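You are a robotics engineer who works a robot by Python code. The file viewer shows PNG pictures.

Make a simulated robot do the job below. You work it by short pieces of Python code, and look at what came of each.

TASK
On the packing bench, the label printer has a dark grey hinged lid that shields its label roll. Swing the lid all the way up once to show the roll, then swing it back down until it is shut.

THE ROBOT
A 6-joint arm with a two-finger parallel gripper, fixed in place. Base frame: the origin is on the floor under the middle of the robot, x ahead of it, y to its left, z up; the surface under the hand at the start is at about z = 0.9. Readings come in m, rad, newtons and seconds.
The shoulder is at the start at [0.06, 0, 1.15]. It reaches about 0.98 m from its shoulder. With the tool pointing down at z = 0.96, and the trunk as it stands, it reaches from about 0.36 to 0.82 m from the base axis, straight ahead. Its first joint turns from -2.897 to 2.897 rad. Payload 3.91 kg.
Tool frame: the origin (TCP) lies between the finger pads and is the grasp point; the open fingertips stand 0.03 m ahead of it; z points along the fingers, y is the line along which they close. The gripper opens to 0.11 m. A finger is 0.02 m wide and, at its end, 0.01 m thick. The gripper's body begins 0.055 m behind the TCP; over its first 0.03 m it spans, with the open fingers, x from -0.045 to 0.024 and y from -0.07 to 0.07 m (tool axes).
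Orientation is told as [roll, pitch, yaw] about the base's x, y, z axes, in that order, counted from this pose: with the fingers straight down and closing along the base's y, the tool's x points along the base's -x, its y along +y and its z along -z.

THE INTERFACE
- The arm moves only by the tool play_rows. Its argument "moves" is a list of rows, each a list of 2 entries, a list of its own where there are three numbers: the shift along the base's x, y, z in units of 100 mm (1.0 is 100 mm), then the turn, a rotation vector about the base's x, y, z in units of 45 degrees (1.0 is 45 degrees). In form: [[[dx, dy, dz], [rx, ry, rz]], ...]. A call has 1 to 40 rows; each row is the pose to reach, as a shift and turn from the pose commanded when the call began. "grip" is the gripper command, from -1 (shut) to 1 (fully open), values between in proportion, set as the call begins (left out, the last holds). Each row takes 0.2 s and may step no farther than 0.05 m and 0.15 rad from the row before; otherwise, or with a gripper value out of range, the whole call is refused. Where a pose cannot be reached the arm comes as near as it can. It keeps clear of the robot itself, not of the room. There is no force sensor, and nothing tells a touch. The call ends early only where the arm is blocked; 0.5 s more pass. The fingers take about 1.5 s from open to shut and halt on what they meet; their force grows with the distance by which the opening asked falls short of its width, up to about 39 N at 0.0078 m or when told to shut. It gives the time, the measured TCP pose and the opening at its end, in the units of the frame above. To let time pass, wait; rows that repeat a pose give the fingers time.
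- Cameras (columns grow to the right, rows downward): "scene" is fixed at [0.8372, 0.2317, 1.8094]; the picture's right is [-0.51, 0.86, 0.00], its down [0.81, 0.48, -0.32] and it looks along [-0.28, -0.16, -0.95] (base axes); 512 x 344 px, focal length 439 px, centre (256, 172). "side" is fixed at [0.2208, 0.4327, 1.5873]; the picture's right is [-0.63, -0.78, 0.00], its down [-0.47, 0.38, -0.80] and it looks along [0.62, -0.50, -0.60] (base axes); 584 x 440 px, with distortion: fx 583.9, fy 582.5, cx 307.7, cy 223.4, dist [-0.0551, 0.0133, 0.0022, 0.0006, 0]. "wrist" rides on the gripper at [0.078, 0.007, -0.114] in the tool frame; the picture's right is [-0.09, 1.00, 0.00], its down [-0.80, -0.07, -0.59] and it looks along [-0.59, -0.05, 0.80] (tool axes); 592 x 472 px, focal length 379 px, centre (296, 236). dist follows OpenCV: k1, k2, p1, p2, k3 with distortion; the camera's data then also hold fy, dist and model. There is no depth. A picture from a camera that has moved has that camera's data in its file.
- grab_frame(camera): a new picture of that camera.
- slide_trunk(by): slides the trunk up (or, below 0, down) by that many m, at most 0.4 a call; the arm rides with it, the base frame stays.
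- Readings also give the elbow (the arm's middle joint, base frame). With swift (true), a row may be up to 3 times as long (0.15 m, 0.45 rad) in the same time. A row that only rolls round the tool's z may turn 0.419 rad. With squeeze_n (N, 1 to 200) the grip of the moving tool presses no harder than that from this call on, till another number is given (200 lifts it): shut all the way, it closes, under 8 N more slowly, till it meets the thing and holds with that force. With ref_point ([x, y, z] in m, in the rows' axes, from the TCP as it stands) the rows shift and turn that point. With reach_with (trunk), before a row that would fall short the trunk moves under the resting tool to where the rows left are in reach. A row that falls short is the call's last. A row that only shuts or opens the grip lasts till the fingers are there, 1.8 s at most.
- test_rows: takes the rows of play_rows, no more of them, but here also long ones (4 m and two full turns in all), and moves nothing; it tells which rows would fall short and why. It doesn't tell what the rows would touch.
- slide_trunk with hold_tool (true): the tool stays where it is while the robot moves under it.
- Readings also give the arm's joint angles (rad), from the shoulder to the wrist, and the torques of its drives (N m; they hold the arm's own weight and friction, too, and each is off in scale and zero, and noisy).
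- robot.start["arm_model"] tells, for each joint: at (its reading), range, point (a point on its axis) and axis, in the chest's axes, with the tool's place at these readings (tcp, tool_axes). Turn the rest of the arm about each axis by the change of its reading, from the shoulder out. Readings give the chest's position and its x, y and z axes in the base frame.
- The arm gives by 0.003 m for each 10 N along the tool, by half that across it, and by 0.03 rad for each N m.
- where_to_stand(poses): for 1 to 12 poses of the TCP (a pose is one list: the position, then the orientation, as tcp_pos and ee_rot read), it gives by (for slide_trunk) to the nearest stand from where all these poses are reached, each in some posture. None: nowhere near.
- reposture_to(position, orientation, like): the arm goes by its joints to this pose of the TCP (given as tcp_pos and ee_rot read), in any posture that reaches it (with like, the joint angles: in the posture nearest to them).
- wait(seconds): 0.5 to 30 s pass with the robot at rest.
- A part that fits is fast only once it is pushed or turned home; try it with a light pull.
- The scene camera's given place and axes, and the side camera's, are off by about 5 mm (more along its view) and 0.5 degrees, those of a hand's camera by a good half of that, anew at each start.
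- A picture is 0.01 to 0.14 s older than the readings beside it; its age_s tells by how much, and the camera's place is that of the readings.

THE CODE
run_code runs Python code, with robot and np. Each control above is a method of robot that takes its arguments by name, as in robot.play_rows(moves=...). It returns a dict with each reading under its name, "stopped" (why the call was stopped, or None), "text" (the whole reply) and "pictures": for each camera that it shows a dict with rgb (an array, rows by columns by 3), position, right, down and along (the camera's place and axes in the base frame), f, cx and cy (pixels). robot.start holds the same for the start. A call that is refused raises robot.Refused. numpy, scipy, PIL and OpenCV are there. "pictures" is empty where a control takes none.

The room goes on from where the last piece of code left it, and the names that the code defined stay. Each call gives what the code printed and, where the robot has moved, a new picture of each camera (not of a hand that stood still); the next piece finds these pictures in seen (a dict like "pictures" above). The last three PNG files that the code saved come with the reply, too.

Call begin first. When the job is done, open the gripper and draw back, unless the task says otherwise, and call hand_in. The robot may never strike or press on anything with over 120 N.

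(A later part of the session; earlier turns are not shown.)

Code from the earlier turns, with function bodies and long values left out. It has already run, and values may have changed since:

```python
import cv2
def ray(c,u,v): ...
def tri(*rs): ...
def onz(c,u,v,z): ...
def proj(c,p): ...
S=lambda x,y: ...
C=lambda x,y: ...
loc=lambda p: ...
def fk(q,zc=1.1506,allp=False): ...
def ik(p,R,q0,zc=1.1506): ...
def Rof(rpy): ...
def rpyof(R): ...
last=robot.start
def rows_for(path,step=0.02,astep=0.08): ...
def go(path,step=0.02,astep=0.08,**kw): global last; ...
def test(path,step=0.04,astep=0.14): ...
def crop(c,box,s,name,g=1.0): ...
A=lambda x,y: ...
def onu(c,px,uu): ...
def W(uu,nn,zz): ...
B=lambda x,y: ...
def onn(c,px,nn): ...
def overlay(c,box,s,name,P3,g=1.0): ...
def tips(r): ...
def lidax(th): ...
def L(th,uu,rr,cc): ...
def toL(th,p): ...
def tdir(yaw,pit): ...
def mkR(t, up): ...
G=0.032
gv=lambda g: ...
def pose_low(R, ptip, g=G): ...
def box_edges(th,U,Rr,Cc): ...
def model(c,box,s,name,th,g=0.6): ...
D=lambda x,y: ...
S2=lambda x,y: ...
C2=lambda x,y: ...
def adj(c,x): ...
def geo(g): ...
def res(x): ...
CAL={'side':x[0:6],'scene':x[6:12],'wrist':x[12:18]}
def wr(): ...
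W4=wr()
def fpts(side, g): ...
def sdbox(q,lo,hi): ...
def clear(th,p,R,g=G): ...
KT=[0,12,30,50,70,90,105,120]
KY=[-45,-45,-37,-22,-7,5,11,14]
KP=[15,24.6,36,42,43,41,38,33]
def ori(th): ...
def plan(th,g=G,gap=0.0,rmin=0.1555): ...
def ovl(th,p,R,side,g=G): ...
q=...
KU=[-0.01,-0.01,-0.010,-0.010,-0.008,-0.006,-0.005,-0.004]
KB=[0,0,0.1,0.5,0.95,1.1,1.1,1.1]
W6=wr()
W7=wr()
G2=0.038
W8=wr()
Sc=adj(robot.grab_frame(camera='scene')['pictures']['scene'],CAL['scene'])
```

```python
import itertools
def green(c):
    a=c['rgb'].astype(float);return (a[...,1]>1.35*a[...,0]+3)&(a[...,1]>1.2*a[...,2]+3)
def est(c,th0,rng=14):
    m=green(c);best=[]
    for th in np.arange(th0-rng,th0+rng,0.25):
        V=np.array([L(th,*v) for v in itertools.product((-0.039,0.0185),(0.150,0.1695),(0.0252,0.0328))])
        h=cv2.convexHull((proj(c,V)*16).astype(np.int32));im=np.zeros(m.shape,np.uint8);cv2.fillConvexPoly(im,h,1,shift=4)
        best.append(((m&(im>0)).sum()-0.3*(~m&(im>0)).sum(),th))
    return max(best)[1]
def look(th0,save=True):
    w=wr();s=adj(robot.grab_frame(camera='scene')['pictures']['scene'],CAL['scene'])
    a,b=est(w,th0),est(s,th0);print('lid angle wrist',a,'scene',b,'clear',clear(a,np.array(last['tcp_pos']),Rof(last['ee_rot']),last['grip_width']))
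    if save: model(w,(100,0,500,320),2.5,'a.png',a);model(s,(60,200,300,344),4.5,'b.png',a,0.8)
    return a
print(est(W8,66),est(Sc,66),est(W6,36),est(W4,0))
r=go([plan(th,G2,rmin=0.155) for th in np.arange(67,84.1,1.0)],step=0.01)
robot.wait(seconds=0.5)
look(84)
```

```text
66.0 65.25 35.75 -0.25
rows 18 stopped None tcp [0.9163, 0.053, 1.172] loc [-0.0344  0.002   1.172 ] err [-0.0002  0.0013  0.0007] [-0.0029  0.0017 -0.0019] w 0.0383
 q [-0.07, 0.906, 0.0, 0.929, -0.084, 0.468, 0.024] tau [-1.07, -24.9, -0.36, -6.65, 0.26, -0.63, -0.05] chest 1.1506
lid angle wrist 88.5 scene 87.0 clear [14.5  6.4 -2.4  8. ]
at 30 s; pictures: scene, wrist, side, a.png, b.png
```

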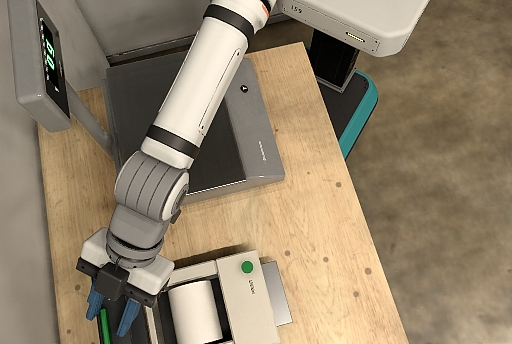

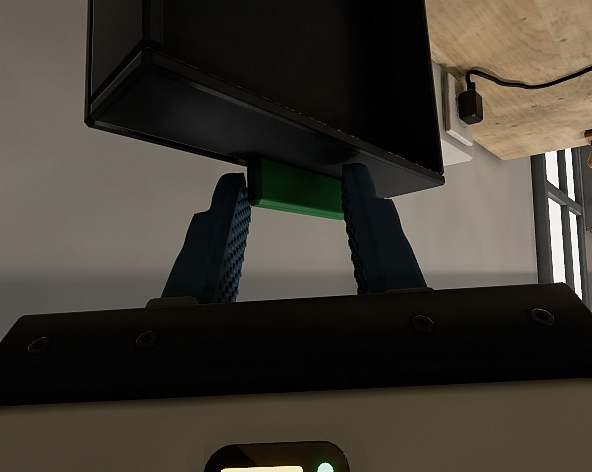

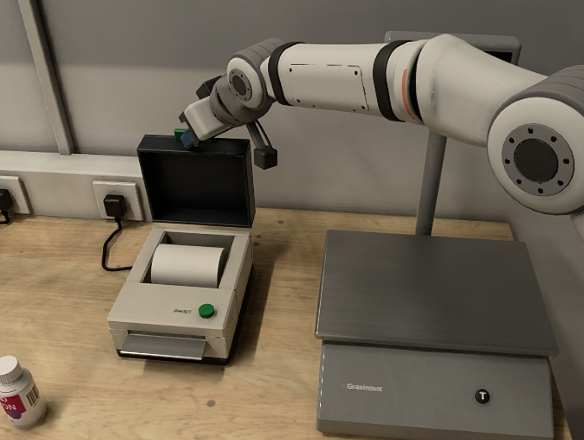

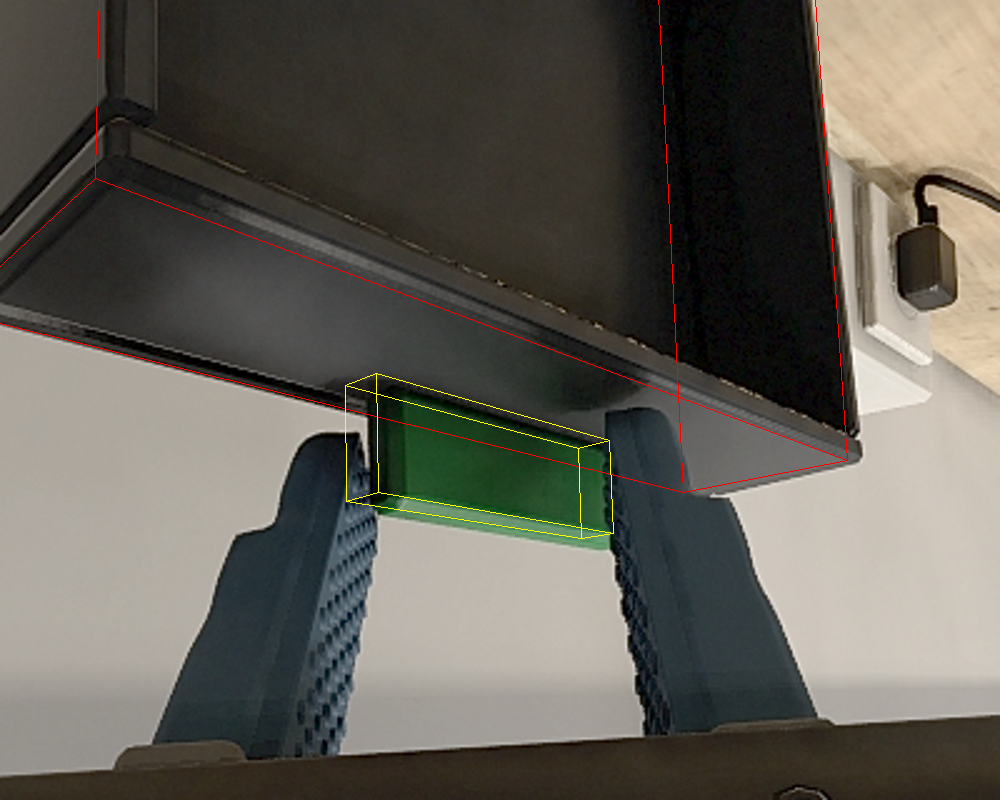

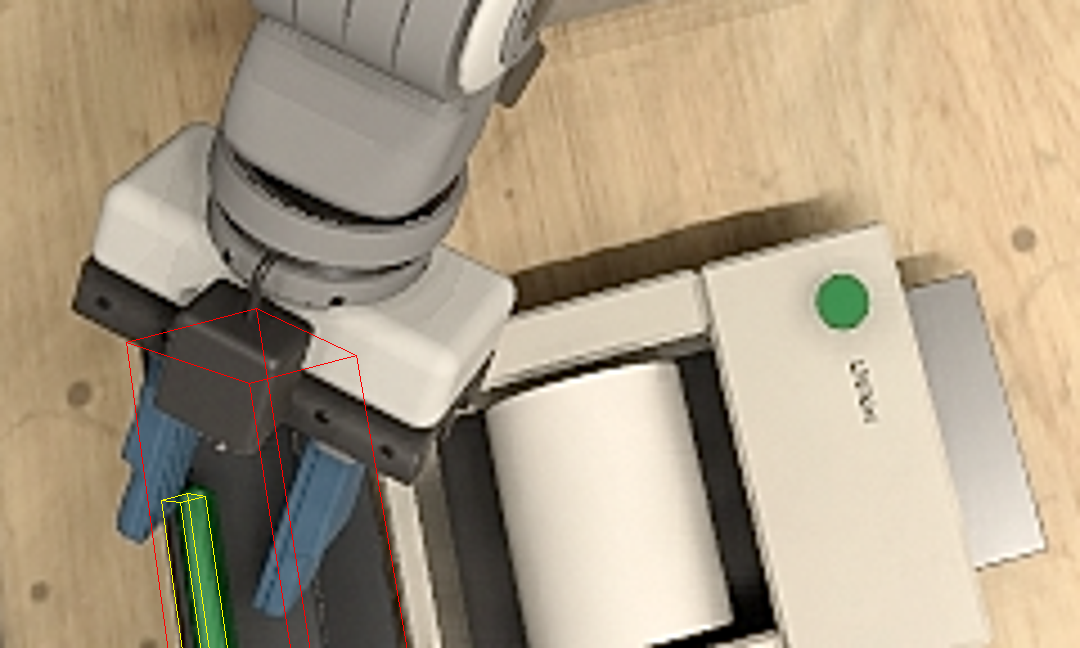

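```python
th=84
for i in range(12):
    r=go([plan(t_,G2,rmin=0.156) for t_ in (th+1,th+2,th+2.5)],step=0.01);th+=2.5
    print('plan',th);a=look(th+3,save=False)
    if r['stopped'] or a-th<3.0: break
look(th+2)
```

```text
rows 3 stopped None tcp [0.9224, 0.0455, 1.1696] loc [-0.0355 -0.0076  1.1696] err [ 0.0002 -0.0001 -0.0018] [-0.0028 -0.0025  0.0037] w 0.0383
 q [-0.054, 0.922, 0.0, 0.901, -0.007, 0.468, -0.019] tau [-1.33, -25.26, -0.38, -6.5, 0.34, -0.74, -0.04] chest 1.1506
plan 86.5
lid angle wrist 92.0 scene 90.0 clear [15.4  5.  -2.9  6.9]
rows 3 stopped None tcp [0.9276, 0.0405, 1.1686] loc [-0.0353 -0.0148  1.1686] err [ 0.0004  0.0004 -0.0015] [-0.0034  0.0019  0.0036] w 0.0383
 q [-0.04, 0.941, 0.0, 0.871, 0.059, 0.48, -0.054] tau [-1.37, -25.4, -0.45, -6.58, 0.39, -0.78, -0.04] chest 1.1506
plan 89.0
lid angle wrist 93.0 scene 92.25 clear [11.2  5.  -1.1  6. ]
rows 3 stopped None tcp [0.9327, 0.0347, 1.1682] loc [-0.0359 -0.0225  1.1682] err [ 0.0005  0.     -0.0004] [-0.0036 -0.0067  0.0019] w 0.0383
 q [-0.028, 0.956, 0.0, 0.846, 0.117, 0.478, -0.08] tau [-1.96, -26.15, -0.31, -6.36, 0.27, -0.71, 0.04] chest 1.1507
plan 91.5
lid angle wrist 94.0 scene 95.0 clear [6.7 6.3 1.7 6.3]
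lid angle wrist 94.0 scene 95.0 clear [6.7 6.3 1.7 6.3]
at 33 s; pictures: scene, wrist, side, a.png, b.png
```

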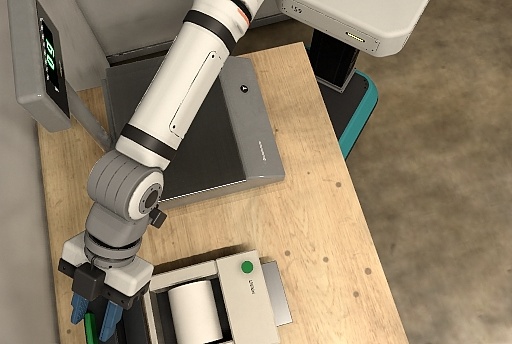

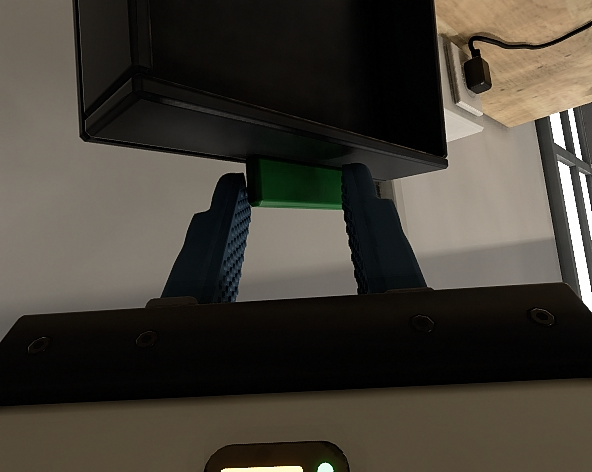

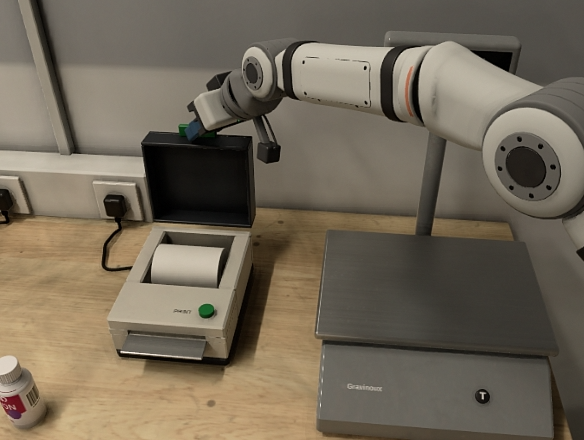

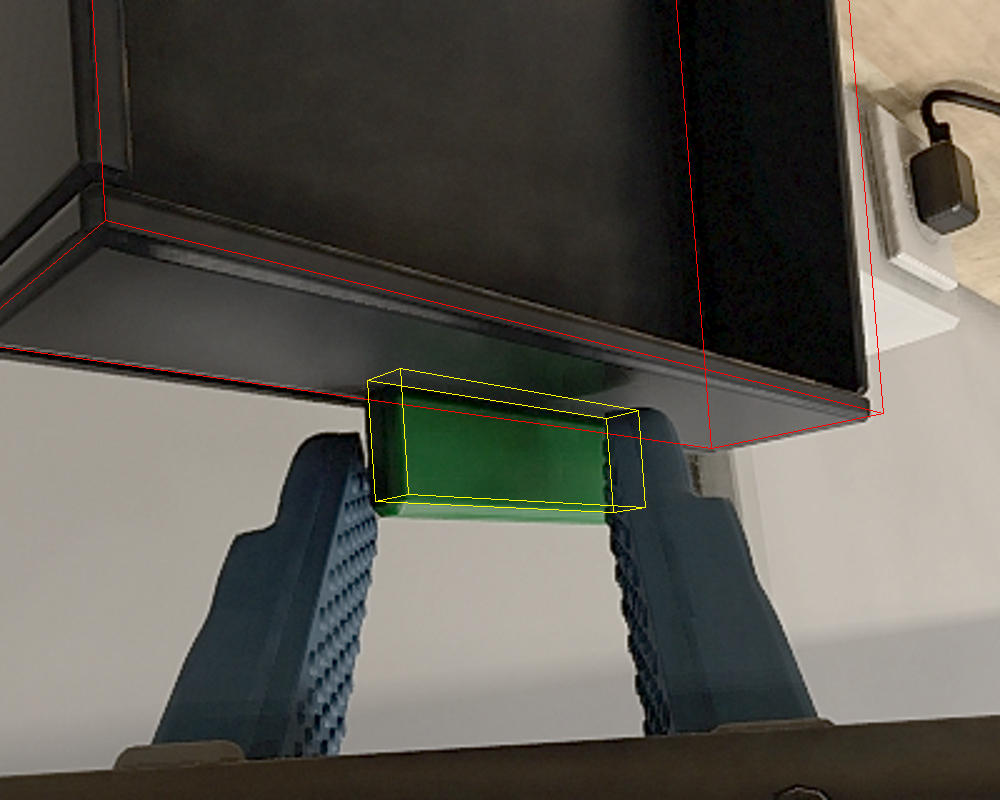

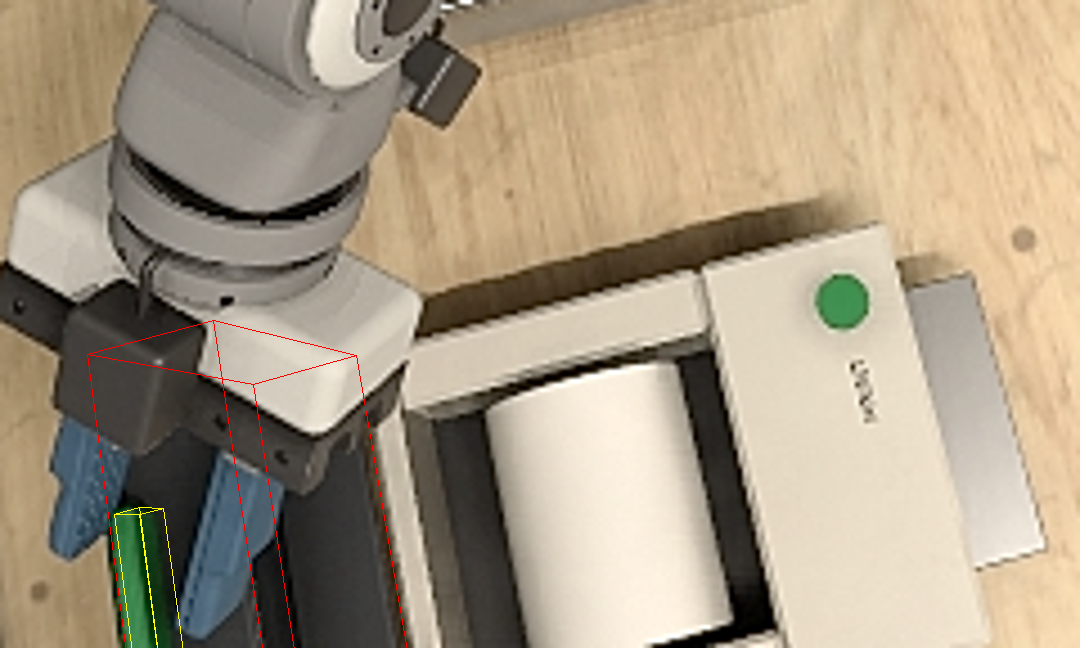

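```python
def leftcol(c):
    m=green(c)[150:230,200:360];cols=np.where(m.sum(0)>=8)[0];return cols.min()+200
print(leftcol(wr()))
for i in range(10):
    r=go([plan(t_,G2,rmin=0.157) for t_ in (th+1,th+2,th+2.5)],step=0.01);th+=2.5
    w=wr();lc=leftcol(w);print('plan',th,'left col',lc)
    if r['stopped'] or lc>260 or lc<240: break
look(th+2)
```

```text
254
rows 3 stopped None tcp [0.9379, 0.0302, 1.1671] loc [-0.0354 -0.0294  1.1671] err [ 0.      0.0015 -0.0005] [-0.0037 -0.0044  0.0023] w 0.0383
 q [-0.016, 0.976, 0.0, 0.817, 0.162, 0.485, -0.098] tau [-1.33, -25.82, -0.35, -6.66, 0.32, -0.66, 0.02] chest 1.1506
plan 94.0 left col 255
rows 3 stopped None tcp [0.9436, 0.0233, 1.1658] loc [-0.0363 -0.0383  1.1658] err [0.0002 0.0005 0.0005] [-0.005  -0.      0.0005] w 0.0383
 q [-0.003, 1.0, 0.0, 0.775, 0.204, 0.501, -0.11] tau [-1.57, -25.52, -0.32, -6.66, 0.38, -0.59, -0.03] chest 1.1507
plan 96.5 left col 254
rows 3 stopped None tcp [0.948, 0.0179, 1.1622] loc [-0.037  -0.0452  1.1622] err [-0.0003  0.0004 -0.0005] [-0.0023 -0.0019  0.0012] w 0.0383
 q [0.007, 1.019, 0.0, 0.749, 0.25, 0.503, -0.126] tau [-1.24, -26.63, -0.37, -6.49, 0.37, -0.76, -0.01] chest 1.1506
plan 99.0 left col 260
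rows 3 stopped None tcp [0.9514, 0.0153, 1.16] loc [-0.0365 -0.0494  1.16  ] err [-0.0018  0.0029  0.0002] [ 0.0004 -0.0019  0.0044] w 0.0388
 q [0.017, 1.04, 0.0, 0.719, 0.3, 0.513, -0.148] tau [2.09, -25.55, -0.46, -6.78, -0.21, -1.09, 0.08] chest 1.1505
plan 101.5 left col 262
lid angle wrist 100.0 scene 101.5 clear [-0.6  6.   8.1  6.6]
at 37 s; pictures: scene, wrist, side, a.png, b.png
```

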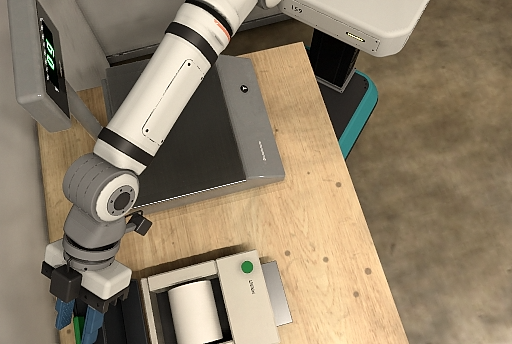

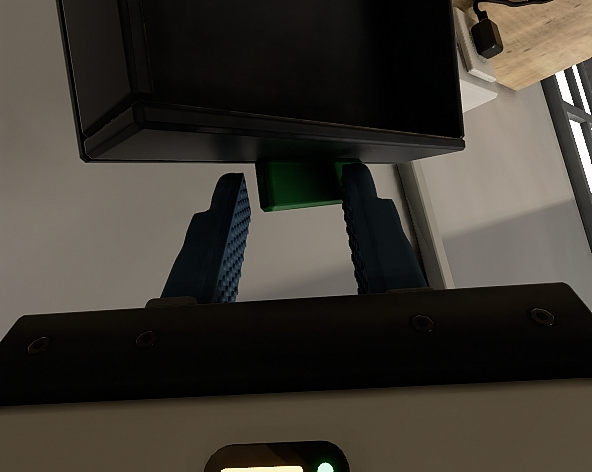

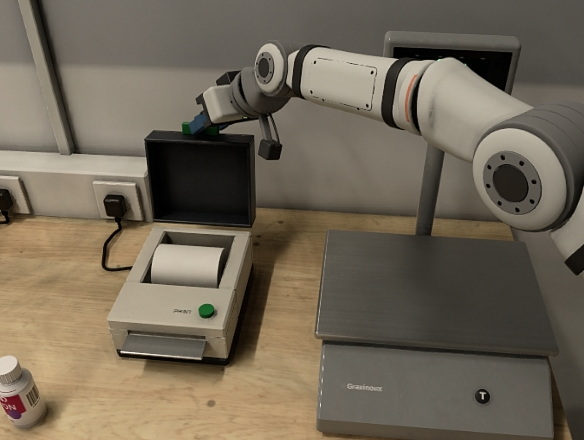

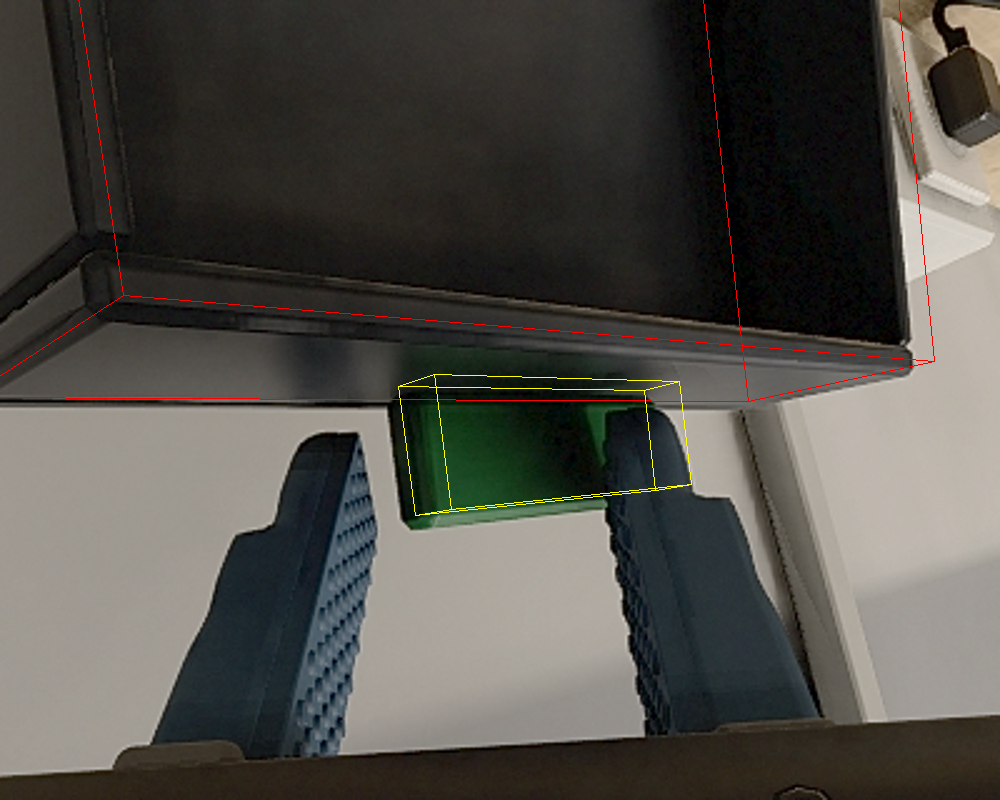

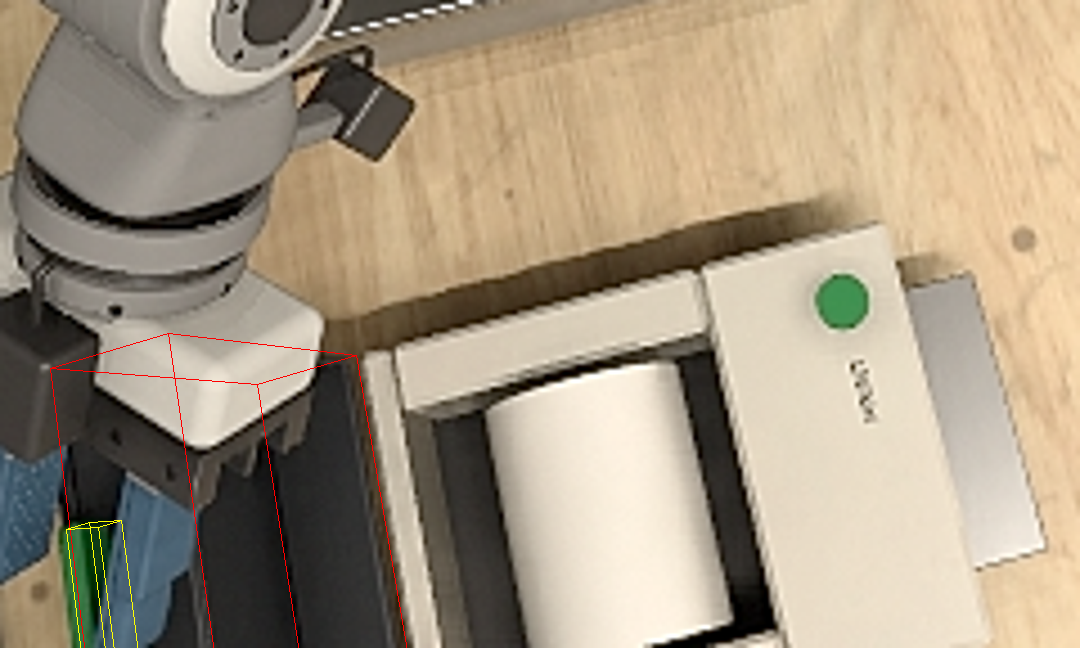

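```python
r=go([plan(t_,G2,rmin=0.157) for t_ in (100,99,98.3)],step=0.01)
robot.wait(seconds=2.5)
print(leftcol(wr()));look(100,save=False)
crop(robot.grab_frame(camera='side')['pictures']['side'],(80,80,310,380),3.5,'a.png',0.8)
```

```text
rows 3 stopped None tcp [0.9477, 0.0195, 1.1638] loc [-0.0361 -0.0438  1.1638] err [0.0007 0.0005 0.0003] [ 0.0032 -0.0026 -0.0006] w 0.0382
 q [0.005, 1.016, 0.0, 0.752, 0.244, 0.503, -0.124] tau [-1.2, -26.47, -0.27, -6.59, 0.27, -0.63, 0.01] chest 1.1502
256
lid angle wrist 99.75 scene 100.75 clear [3.7 7.9 4.2 7.1]
at 41 s; pictures: scene, wrist, side, a.png
```

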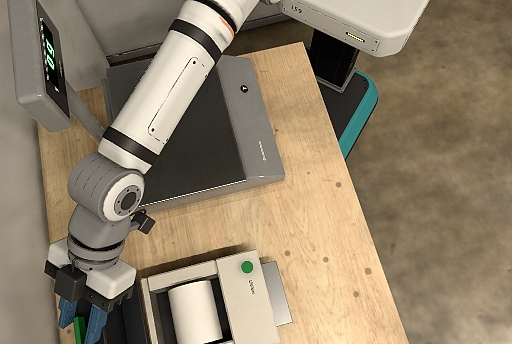

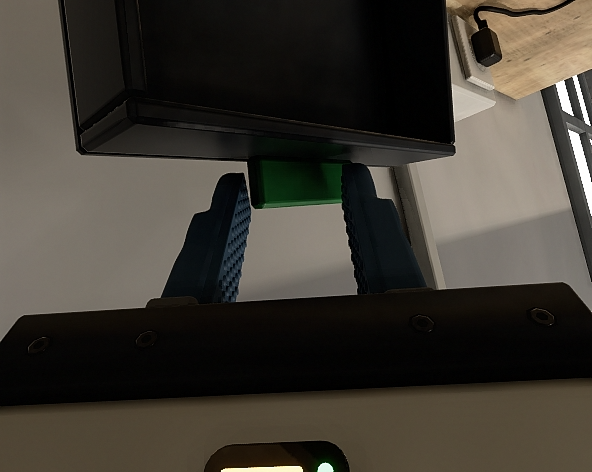

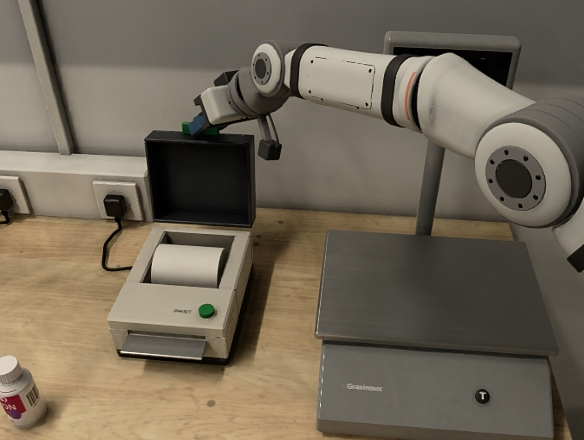

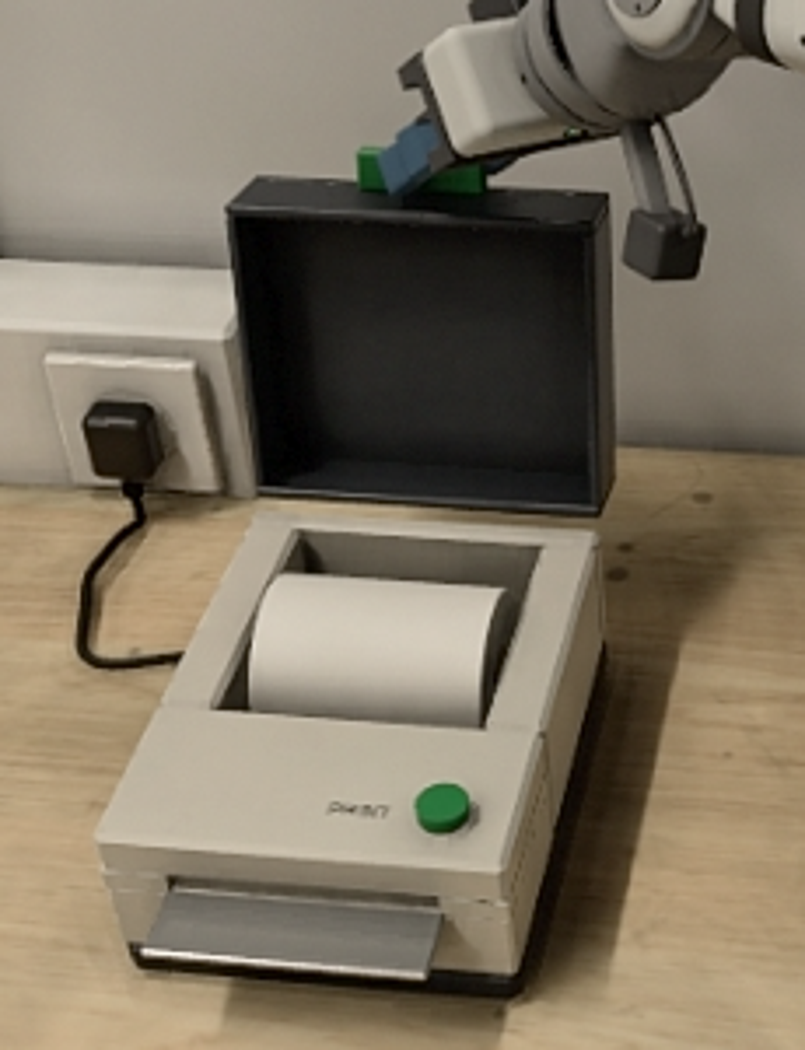

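```python
r=go([plan(t_,G2,rmin=0.156) for t_ in np.arange(97.5,79.9,-1.25)],step=0.01)
look(83)
```

```text
rows 15 stopped None tcp [0.9091, 0.0617, 1.1729] loc [-0.0333  0.0133  1.1729] err [ 0.0005  0.001  -0.0002] [ 0.0024 -0.0007 -0.002 ] w 0.0382
 q [-0.091, 0.883, 0.0, 0.965, -0.178, 0.464, 0.065] tau [-1.08, -24.52, -0.36, -6.73, 0.18, -0.6, -0.05] chest 1.1502
lid angle wrist 84.25 scene 83.0 clear [13.   6.4 -1.9  8.4]
at 44 s; pictures: scene, wrist, side, a.png, b.png
```

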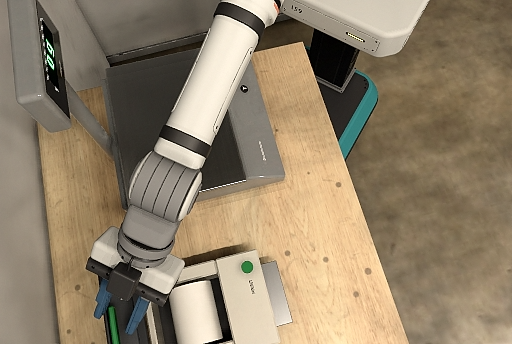

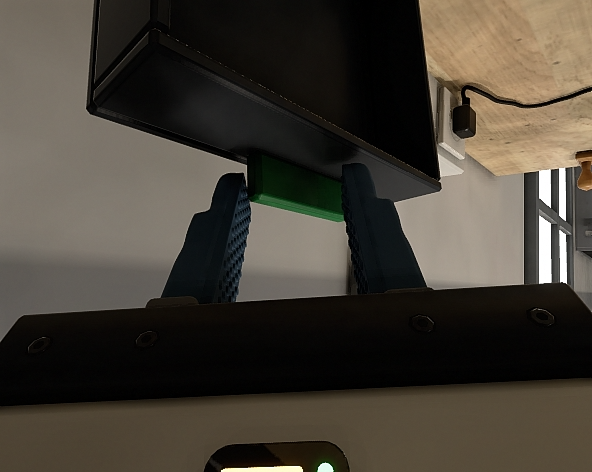

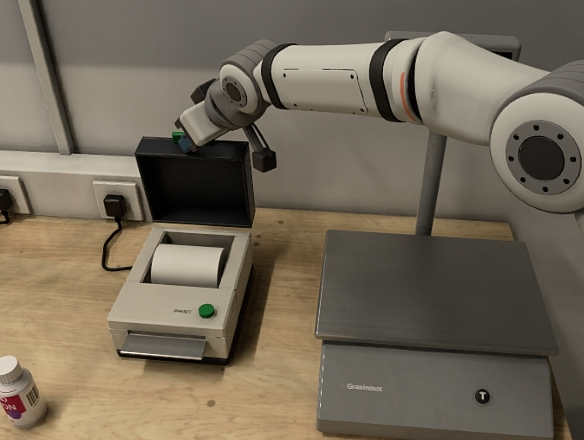

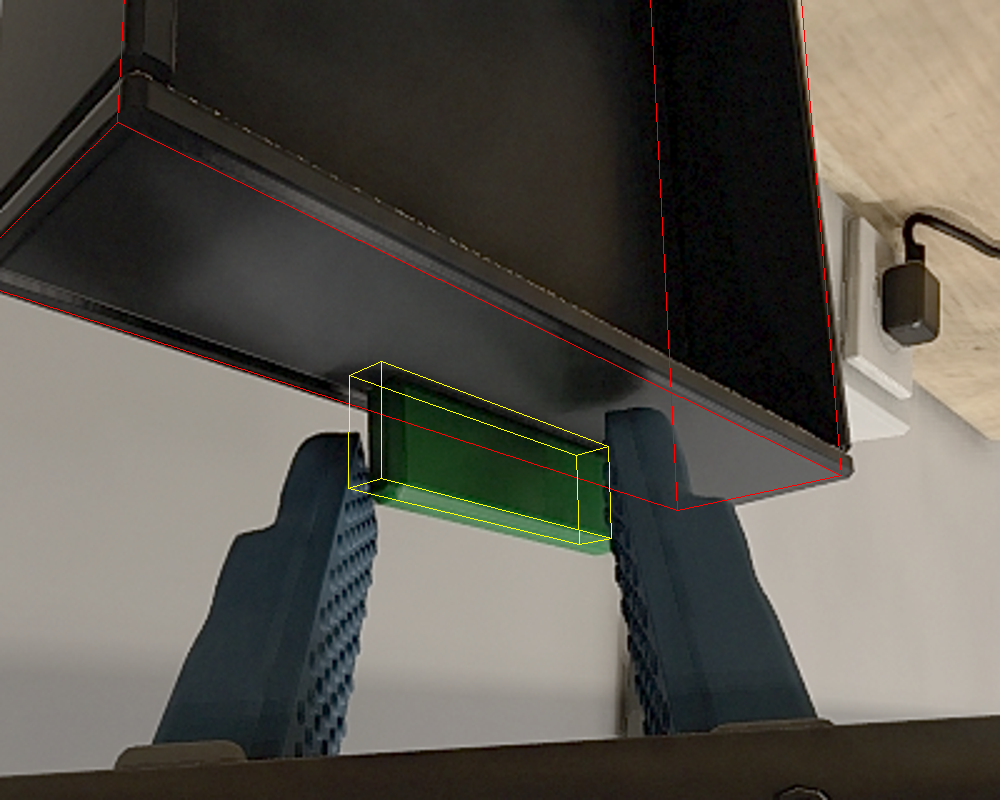

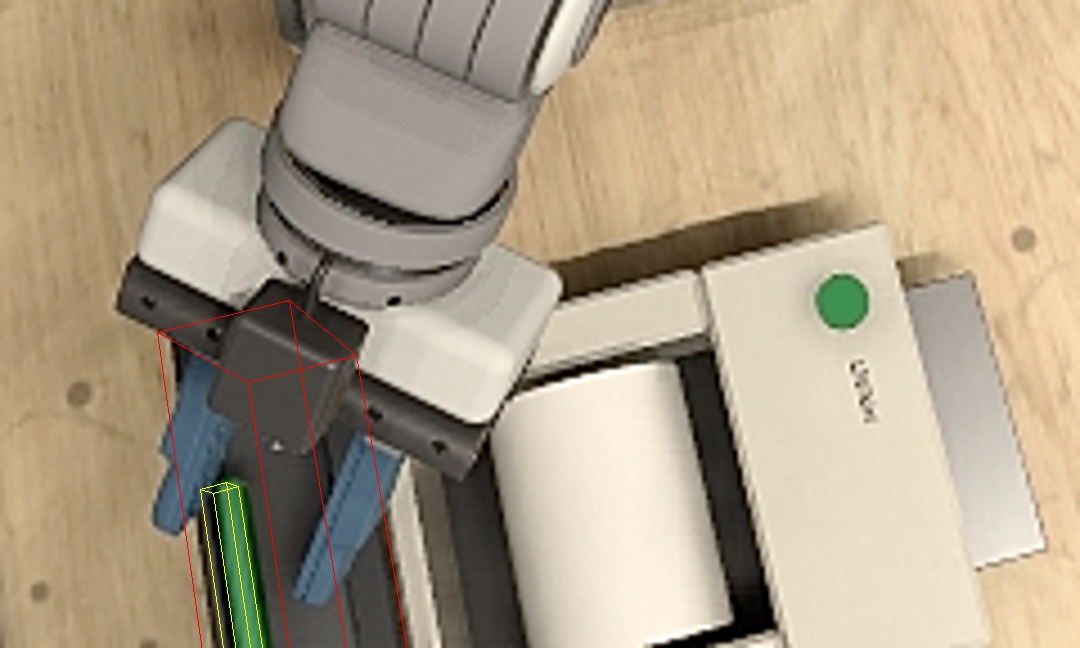

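```python
r=go([plan(t_,G2,rmin=0.1555) for t_ in np.arange(79,49.9,-1.0)],step=0.01)
robot.wait(seconds=0.5)
look(52)
```

```text
rows 30 stopped None tcp [0.8608, 0.129, 1.1552] loc [-0.0196  0.095   1.1552] err [ 0.0009  0.0024 -0.0014] [-0.0012 -0.0023  0.0044] w 0.0382
 q [-0.272, 0.843, 0.0, 1.087, -0.827, 0.663, 0.065] tau [-1.15, -24.65, -0.34, -6.47, -0.44, -0.25, -0.01] chest 1.1502
lid angle wrist 58.25 scene 58.0 clear [25.2  7.1  0.3 14. ]
at 51 s; pictures: scene, wrist, side, a.png, b.png
```

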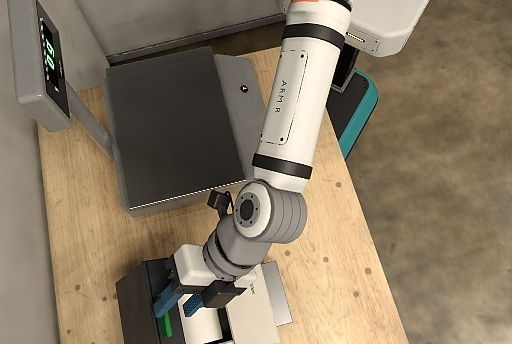

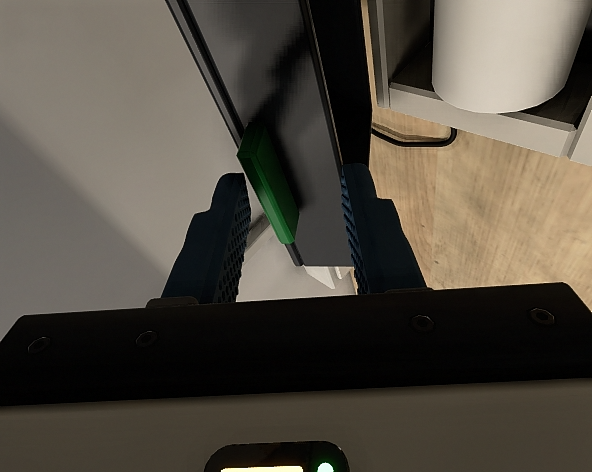

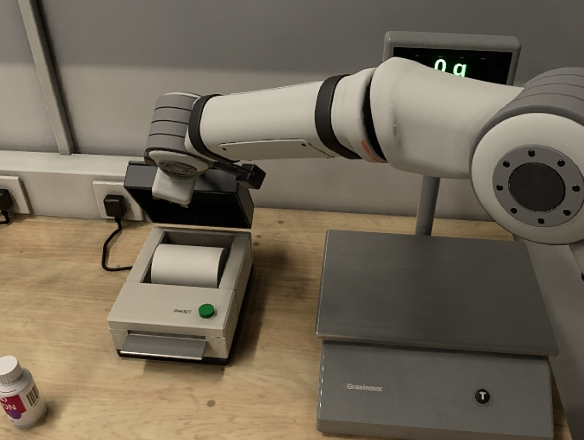

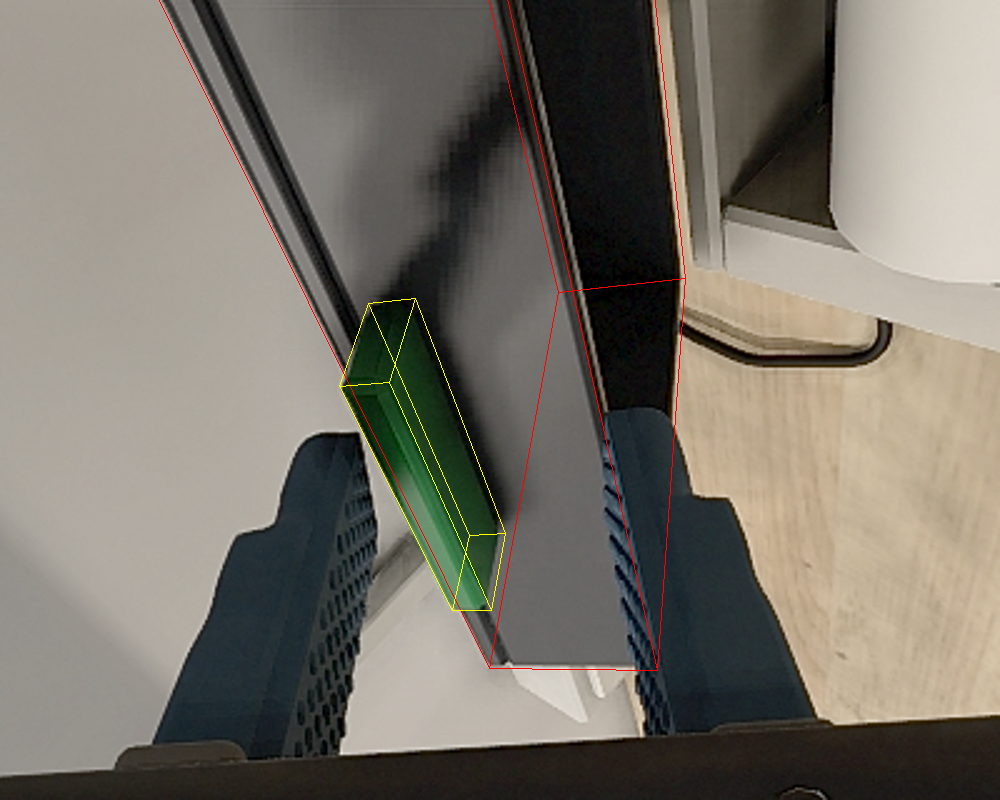

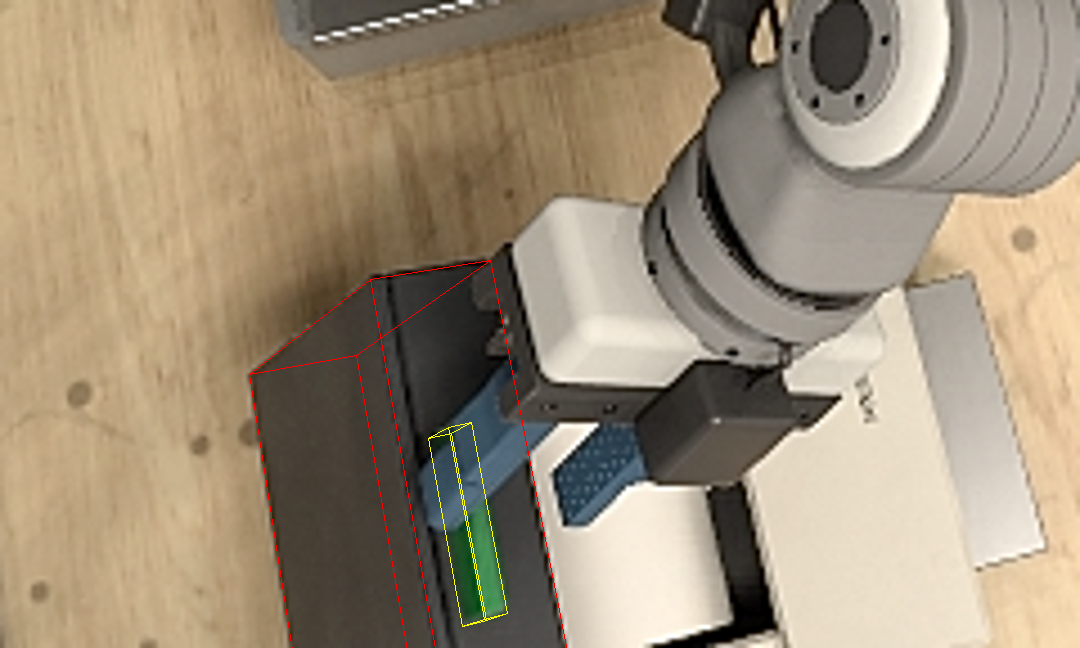

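```python
G3=0.022
def plan2(th,g=G3,gap=0.0,rmin=0.155):
    p,R_=plan(th,g,gap,rmin);r_,c_=lidax(th)
    q=toL(th,p+fpts(-1,g)@R_.T)
    return plan(th,g,gap,rmin+max(0,rmin-0.001-q[:,1].min()))
for t_ in (53,45,36,24,12,6,0):
    p,R_=plan2(t_)
    dl=next((x for x in np.arange(0,15,0.5) if min(clear(t_+x,p,R_,G3)[2:])<=0),None)
    print(t_,loc(p),clear(t_,p,R_,G3),ovl(t_,p,R_,1,G3),ovl(t_,p,R_,-1,G3),dl)
r=go([plan2(53)]*3,step=0.003,grip=gv(G3))
r=go([plan2(t_) for t_ in np.arange(52,19.9,-1.0)],step=0.01)
look(22)
```

```text
53 [-0.0218  0.0924  1.1547] [0.  5.  7.2 6.8] 15.0 13.2 3.0
45 [-0.0184  0.1115  1.1432] [ 0.   5.  11.7  6.4] 15.0 14.1 4.5
36 [-0.0144  0.1322  1.1255] [-0.   5.  12.3  5.5] 15.0 16.0 4.5
24 [-0.0115  0.1586  1.0981] [-0.   8.4 11.1  5.9] 11.6 16.0 4.0
12 [-0.0099  0.1784  1.0657] [ 0.  11.  11.7  6.4] 9.0 16.0 4.5
6 [-0.0099  0.1859  1.0474] [-0.  11.6 11.5  6.5] 8.4 16.0 4.5
0 [-0.0099  0.1915  1.0288] [-0.  12.3 11.7  6.8] 7.7 16.0 4.5
rows 4 stopped None tcp [0.8623, 0.1272, 1.1538] loc [-0.0198  0.0926  1.1538] err [ 0.0012  0.0016 -0.0009] [-0.0022 -0.0012 -0.0005] w 0.0223
 q [-0.264, 0.84, 0.0, 1.1, -0.808, 0.628, 0.131] tau [-1.28, -24.26, -0.32, -6.3, -0.39, -0.23, -0.03] chest 1.1502
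rows 33 stopped None tcp [0.8166, 0.1861, 1.0861] loc [-0.0102  0.1666  1.0861] err [ 0.0001  0.0009 -0.0015] [-0.0049  0.0027  0.0029] w 0.0223
 q [-0.454, 0.981, 0.0, 1.115, -1.257, 1.004, 0.298] tau [-0.79, -25.05, -0.29, -5.75, -0.93, 0.4, -0.01] chest 1.1502
lid angle wrist 20.5 scene 19.75 clear [3.1 9.5 8.3 6. ]
at 59 s; pictures: scene, wrist, side, a.png, b.png
```

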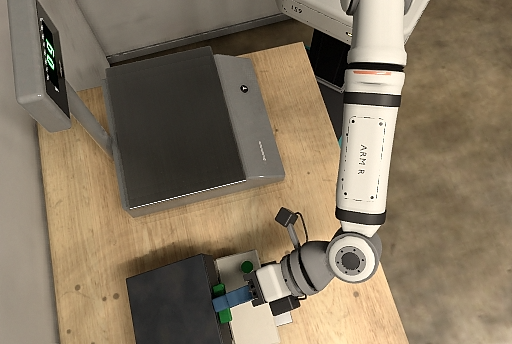

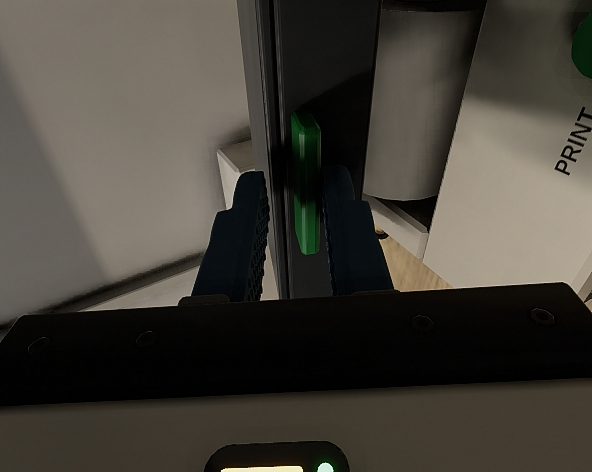

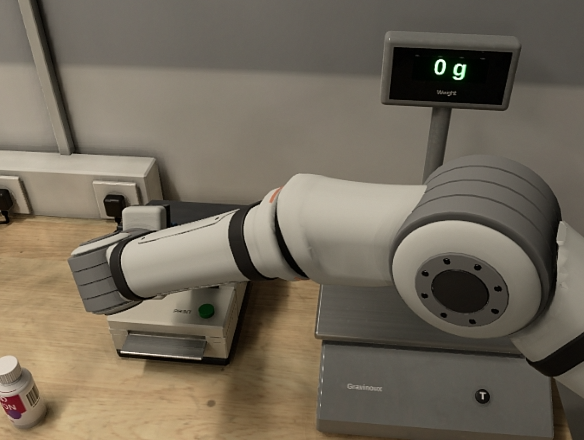

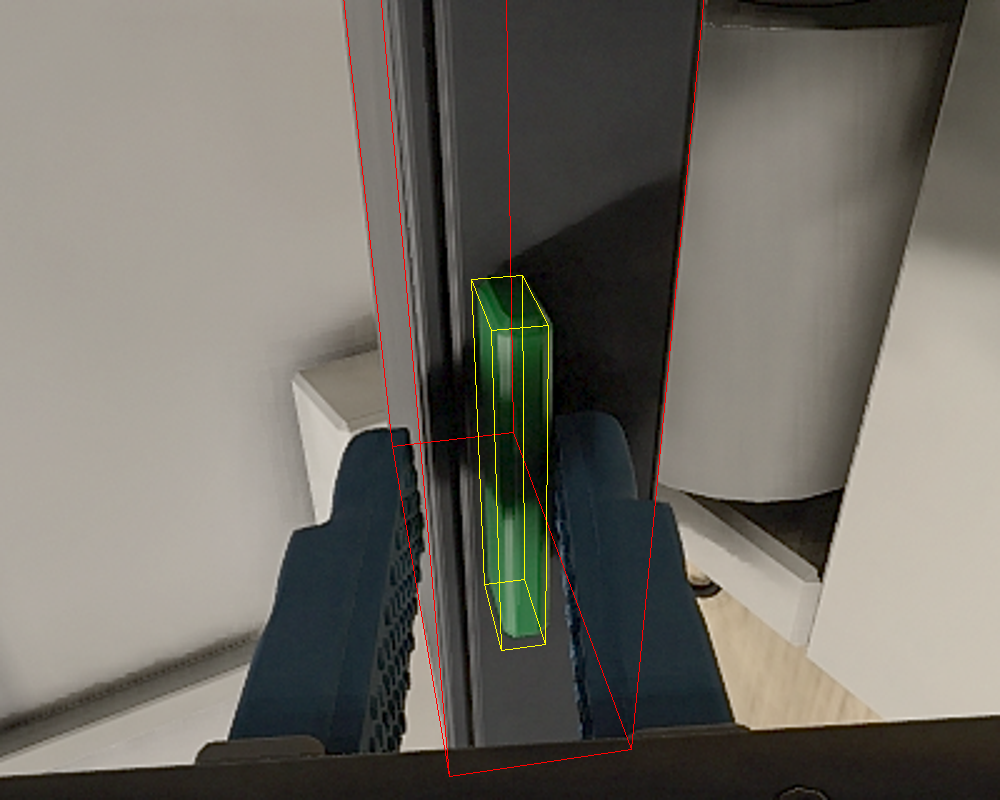

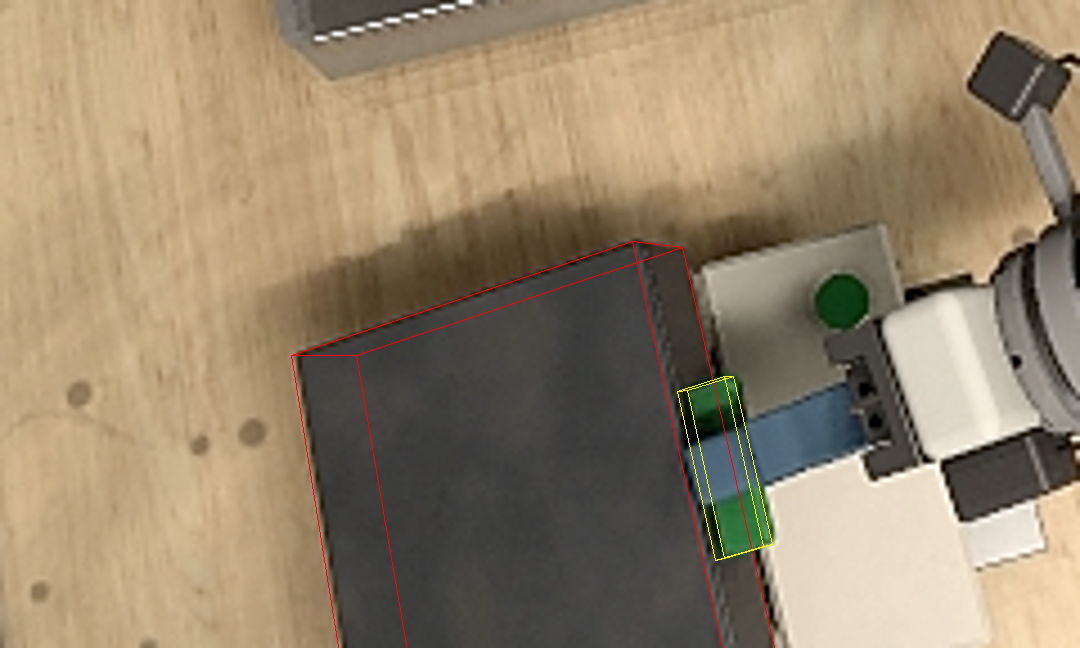

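```python
path=[plan2(t_,rmin=0.154) for t_ in list(np.arange(19,4,-1.0))+list(np.arange(4,-0.1,-0.5))]+[plan2(0,gap=0.0015,rmin=0.154),plan2(0,gap=0.003,rmin=0.154)]
r=go(path,step=0.01)
robot.wait(seconds=1.0)
look(0)
```

```text
rows 26 stopped None tcp [0.8005, 0.2037, 1.0255] loc [-0.009   0.1904  1.0255] err [0.0007 0.0006 0.0002] [-0.0021 -0.0021 -0.0004] w 0.0222
 q [-0.52, 1.145, 0.0, 1.105, -1.527, 1.204, 0.635] tau [-1.4, -25.45, -0.35, -5.48, -0.79, 0.64, -0.07] chest 1.1503
lid angle wrist 0.0 scene -1.25 clear [ 2.5 11.2  8.6  5.4]
at 65 s; pictures: scene, wrist, side, a.png, b.png
```

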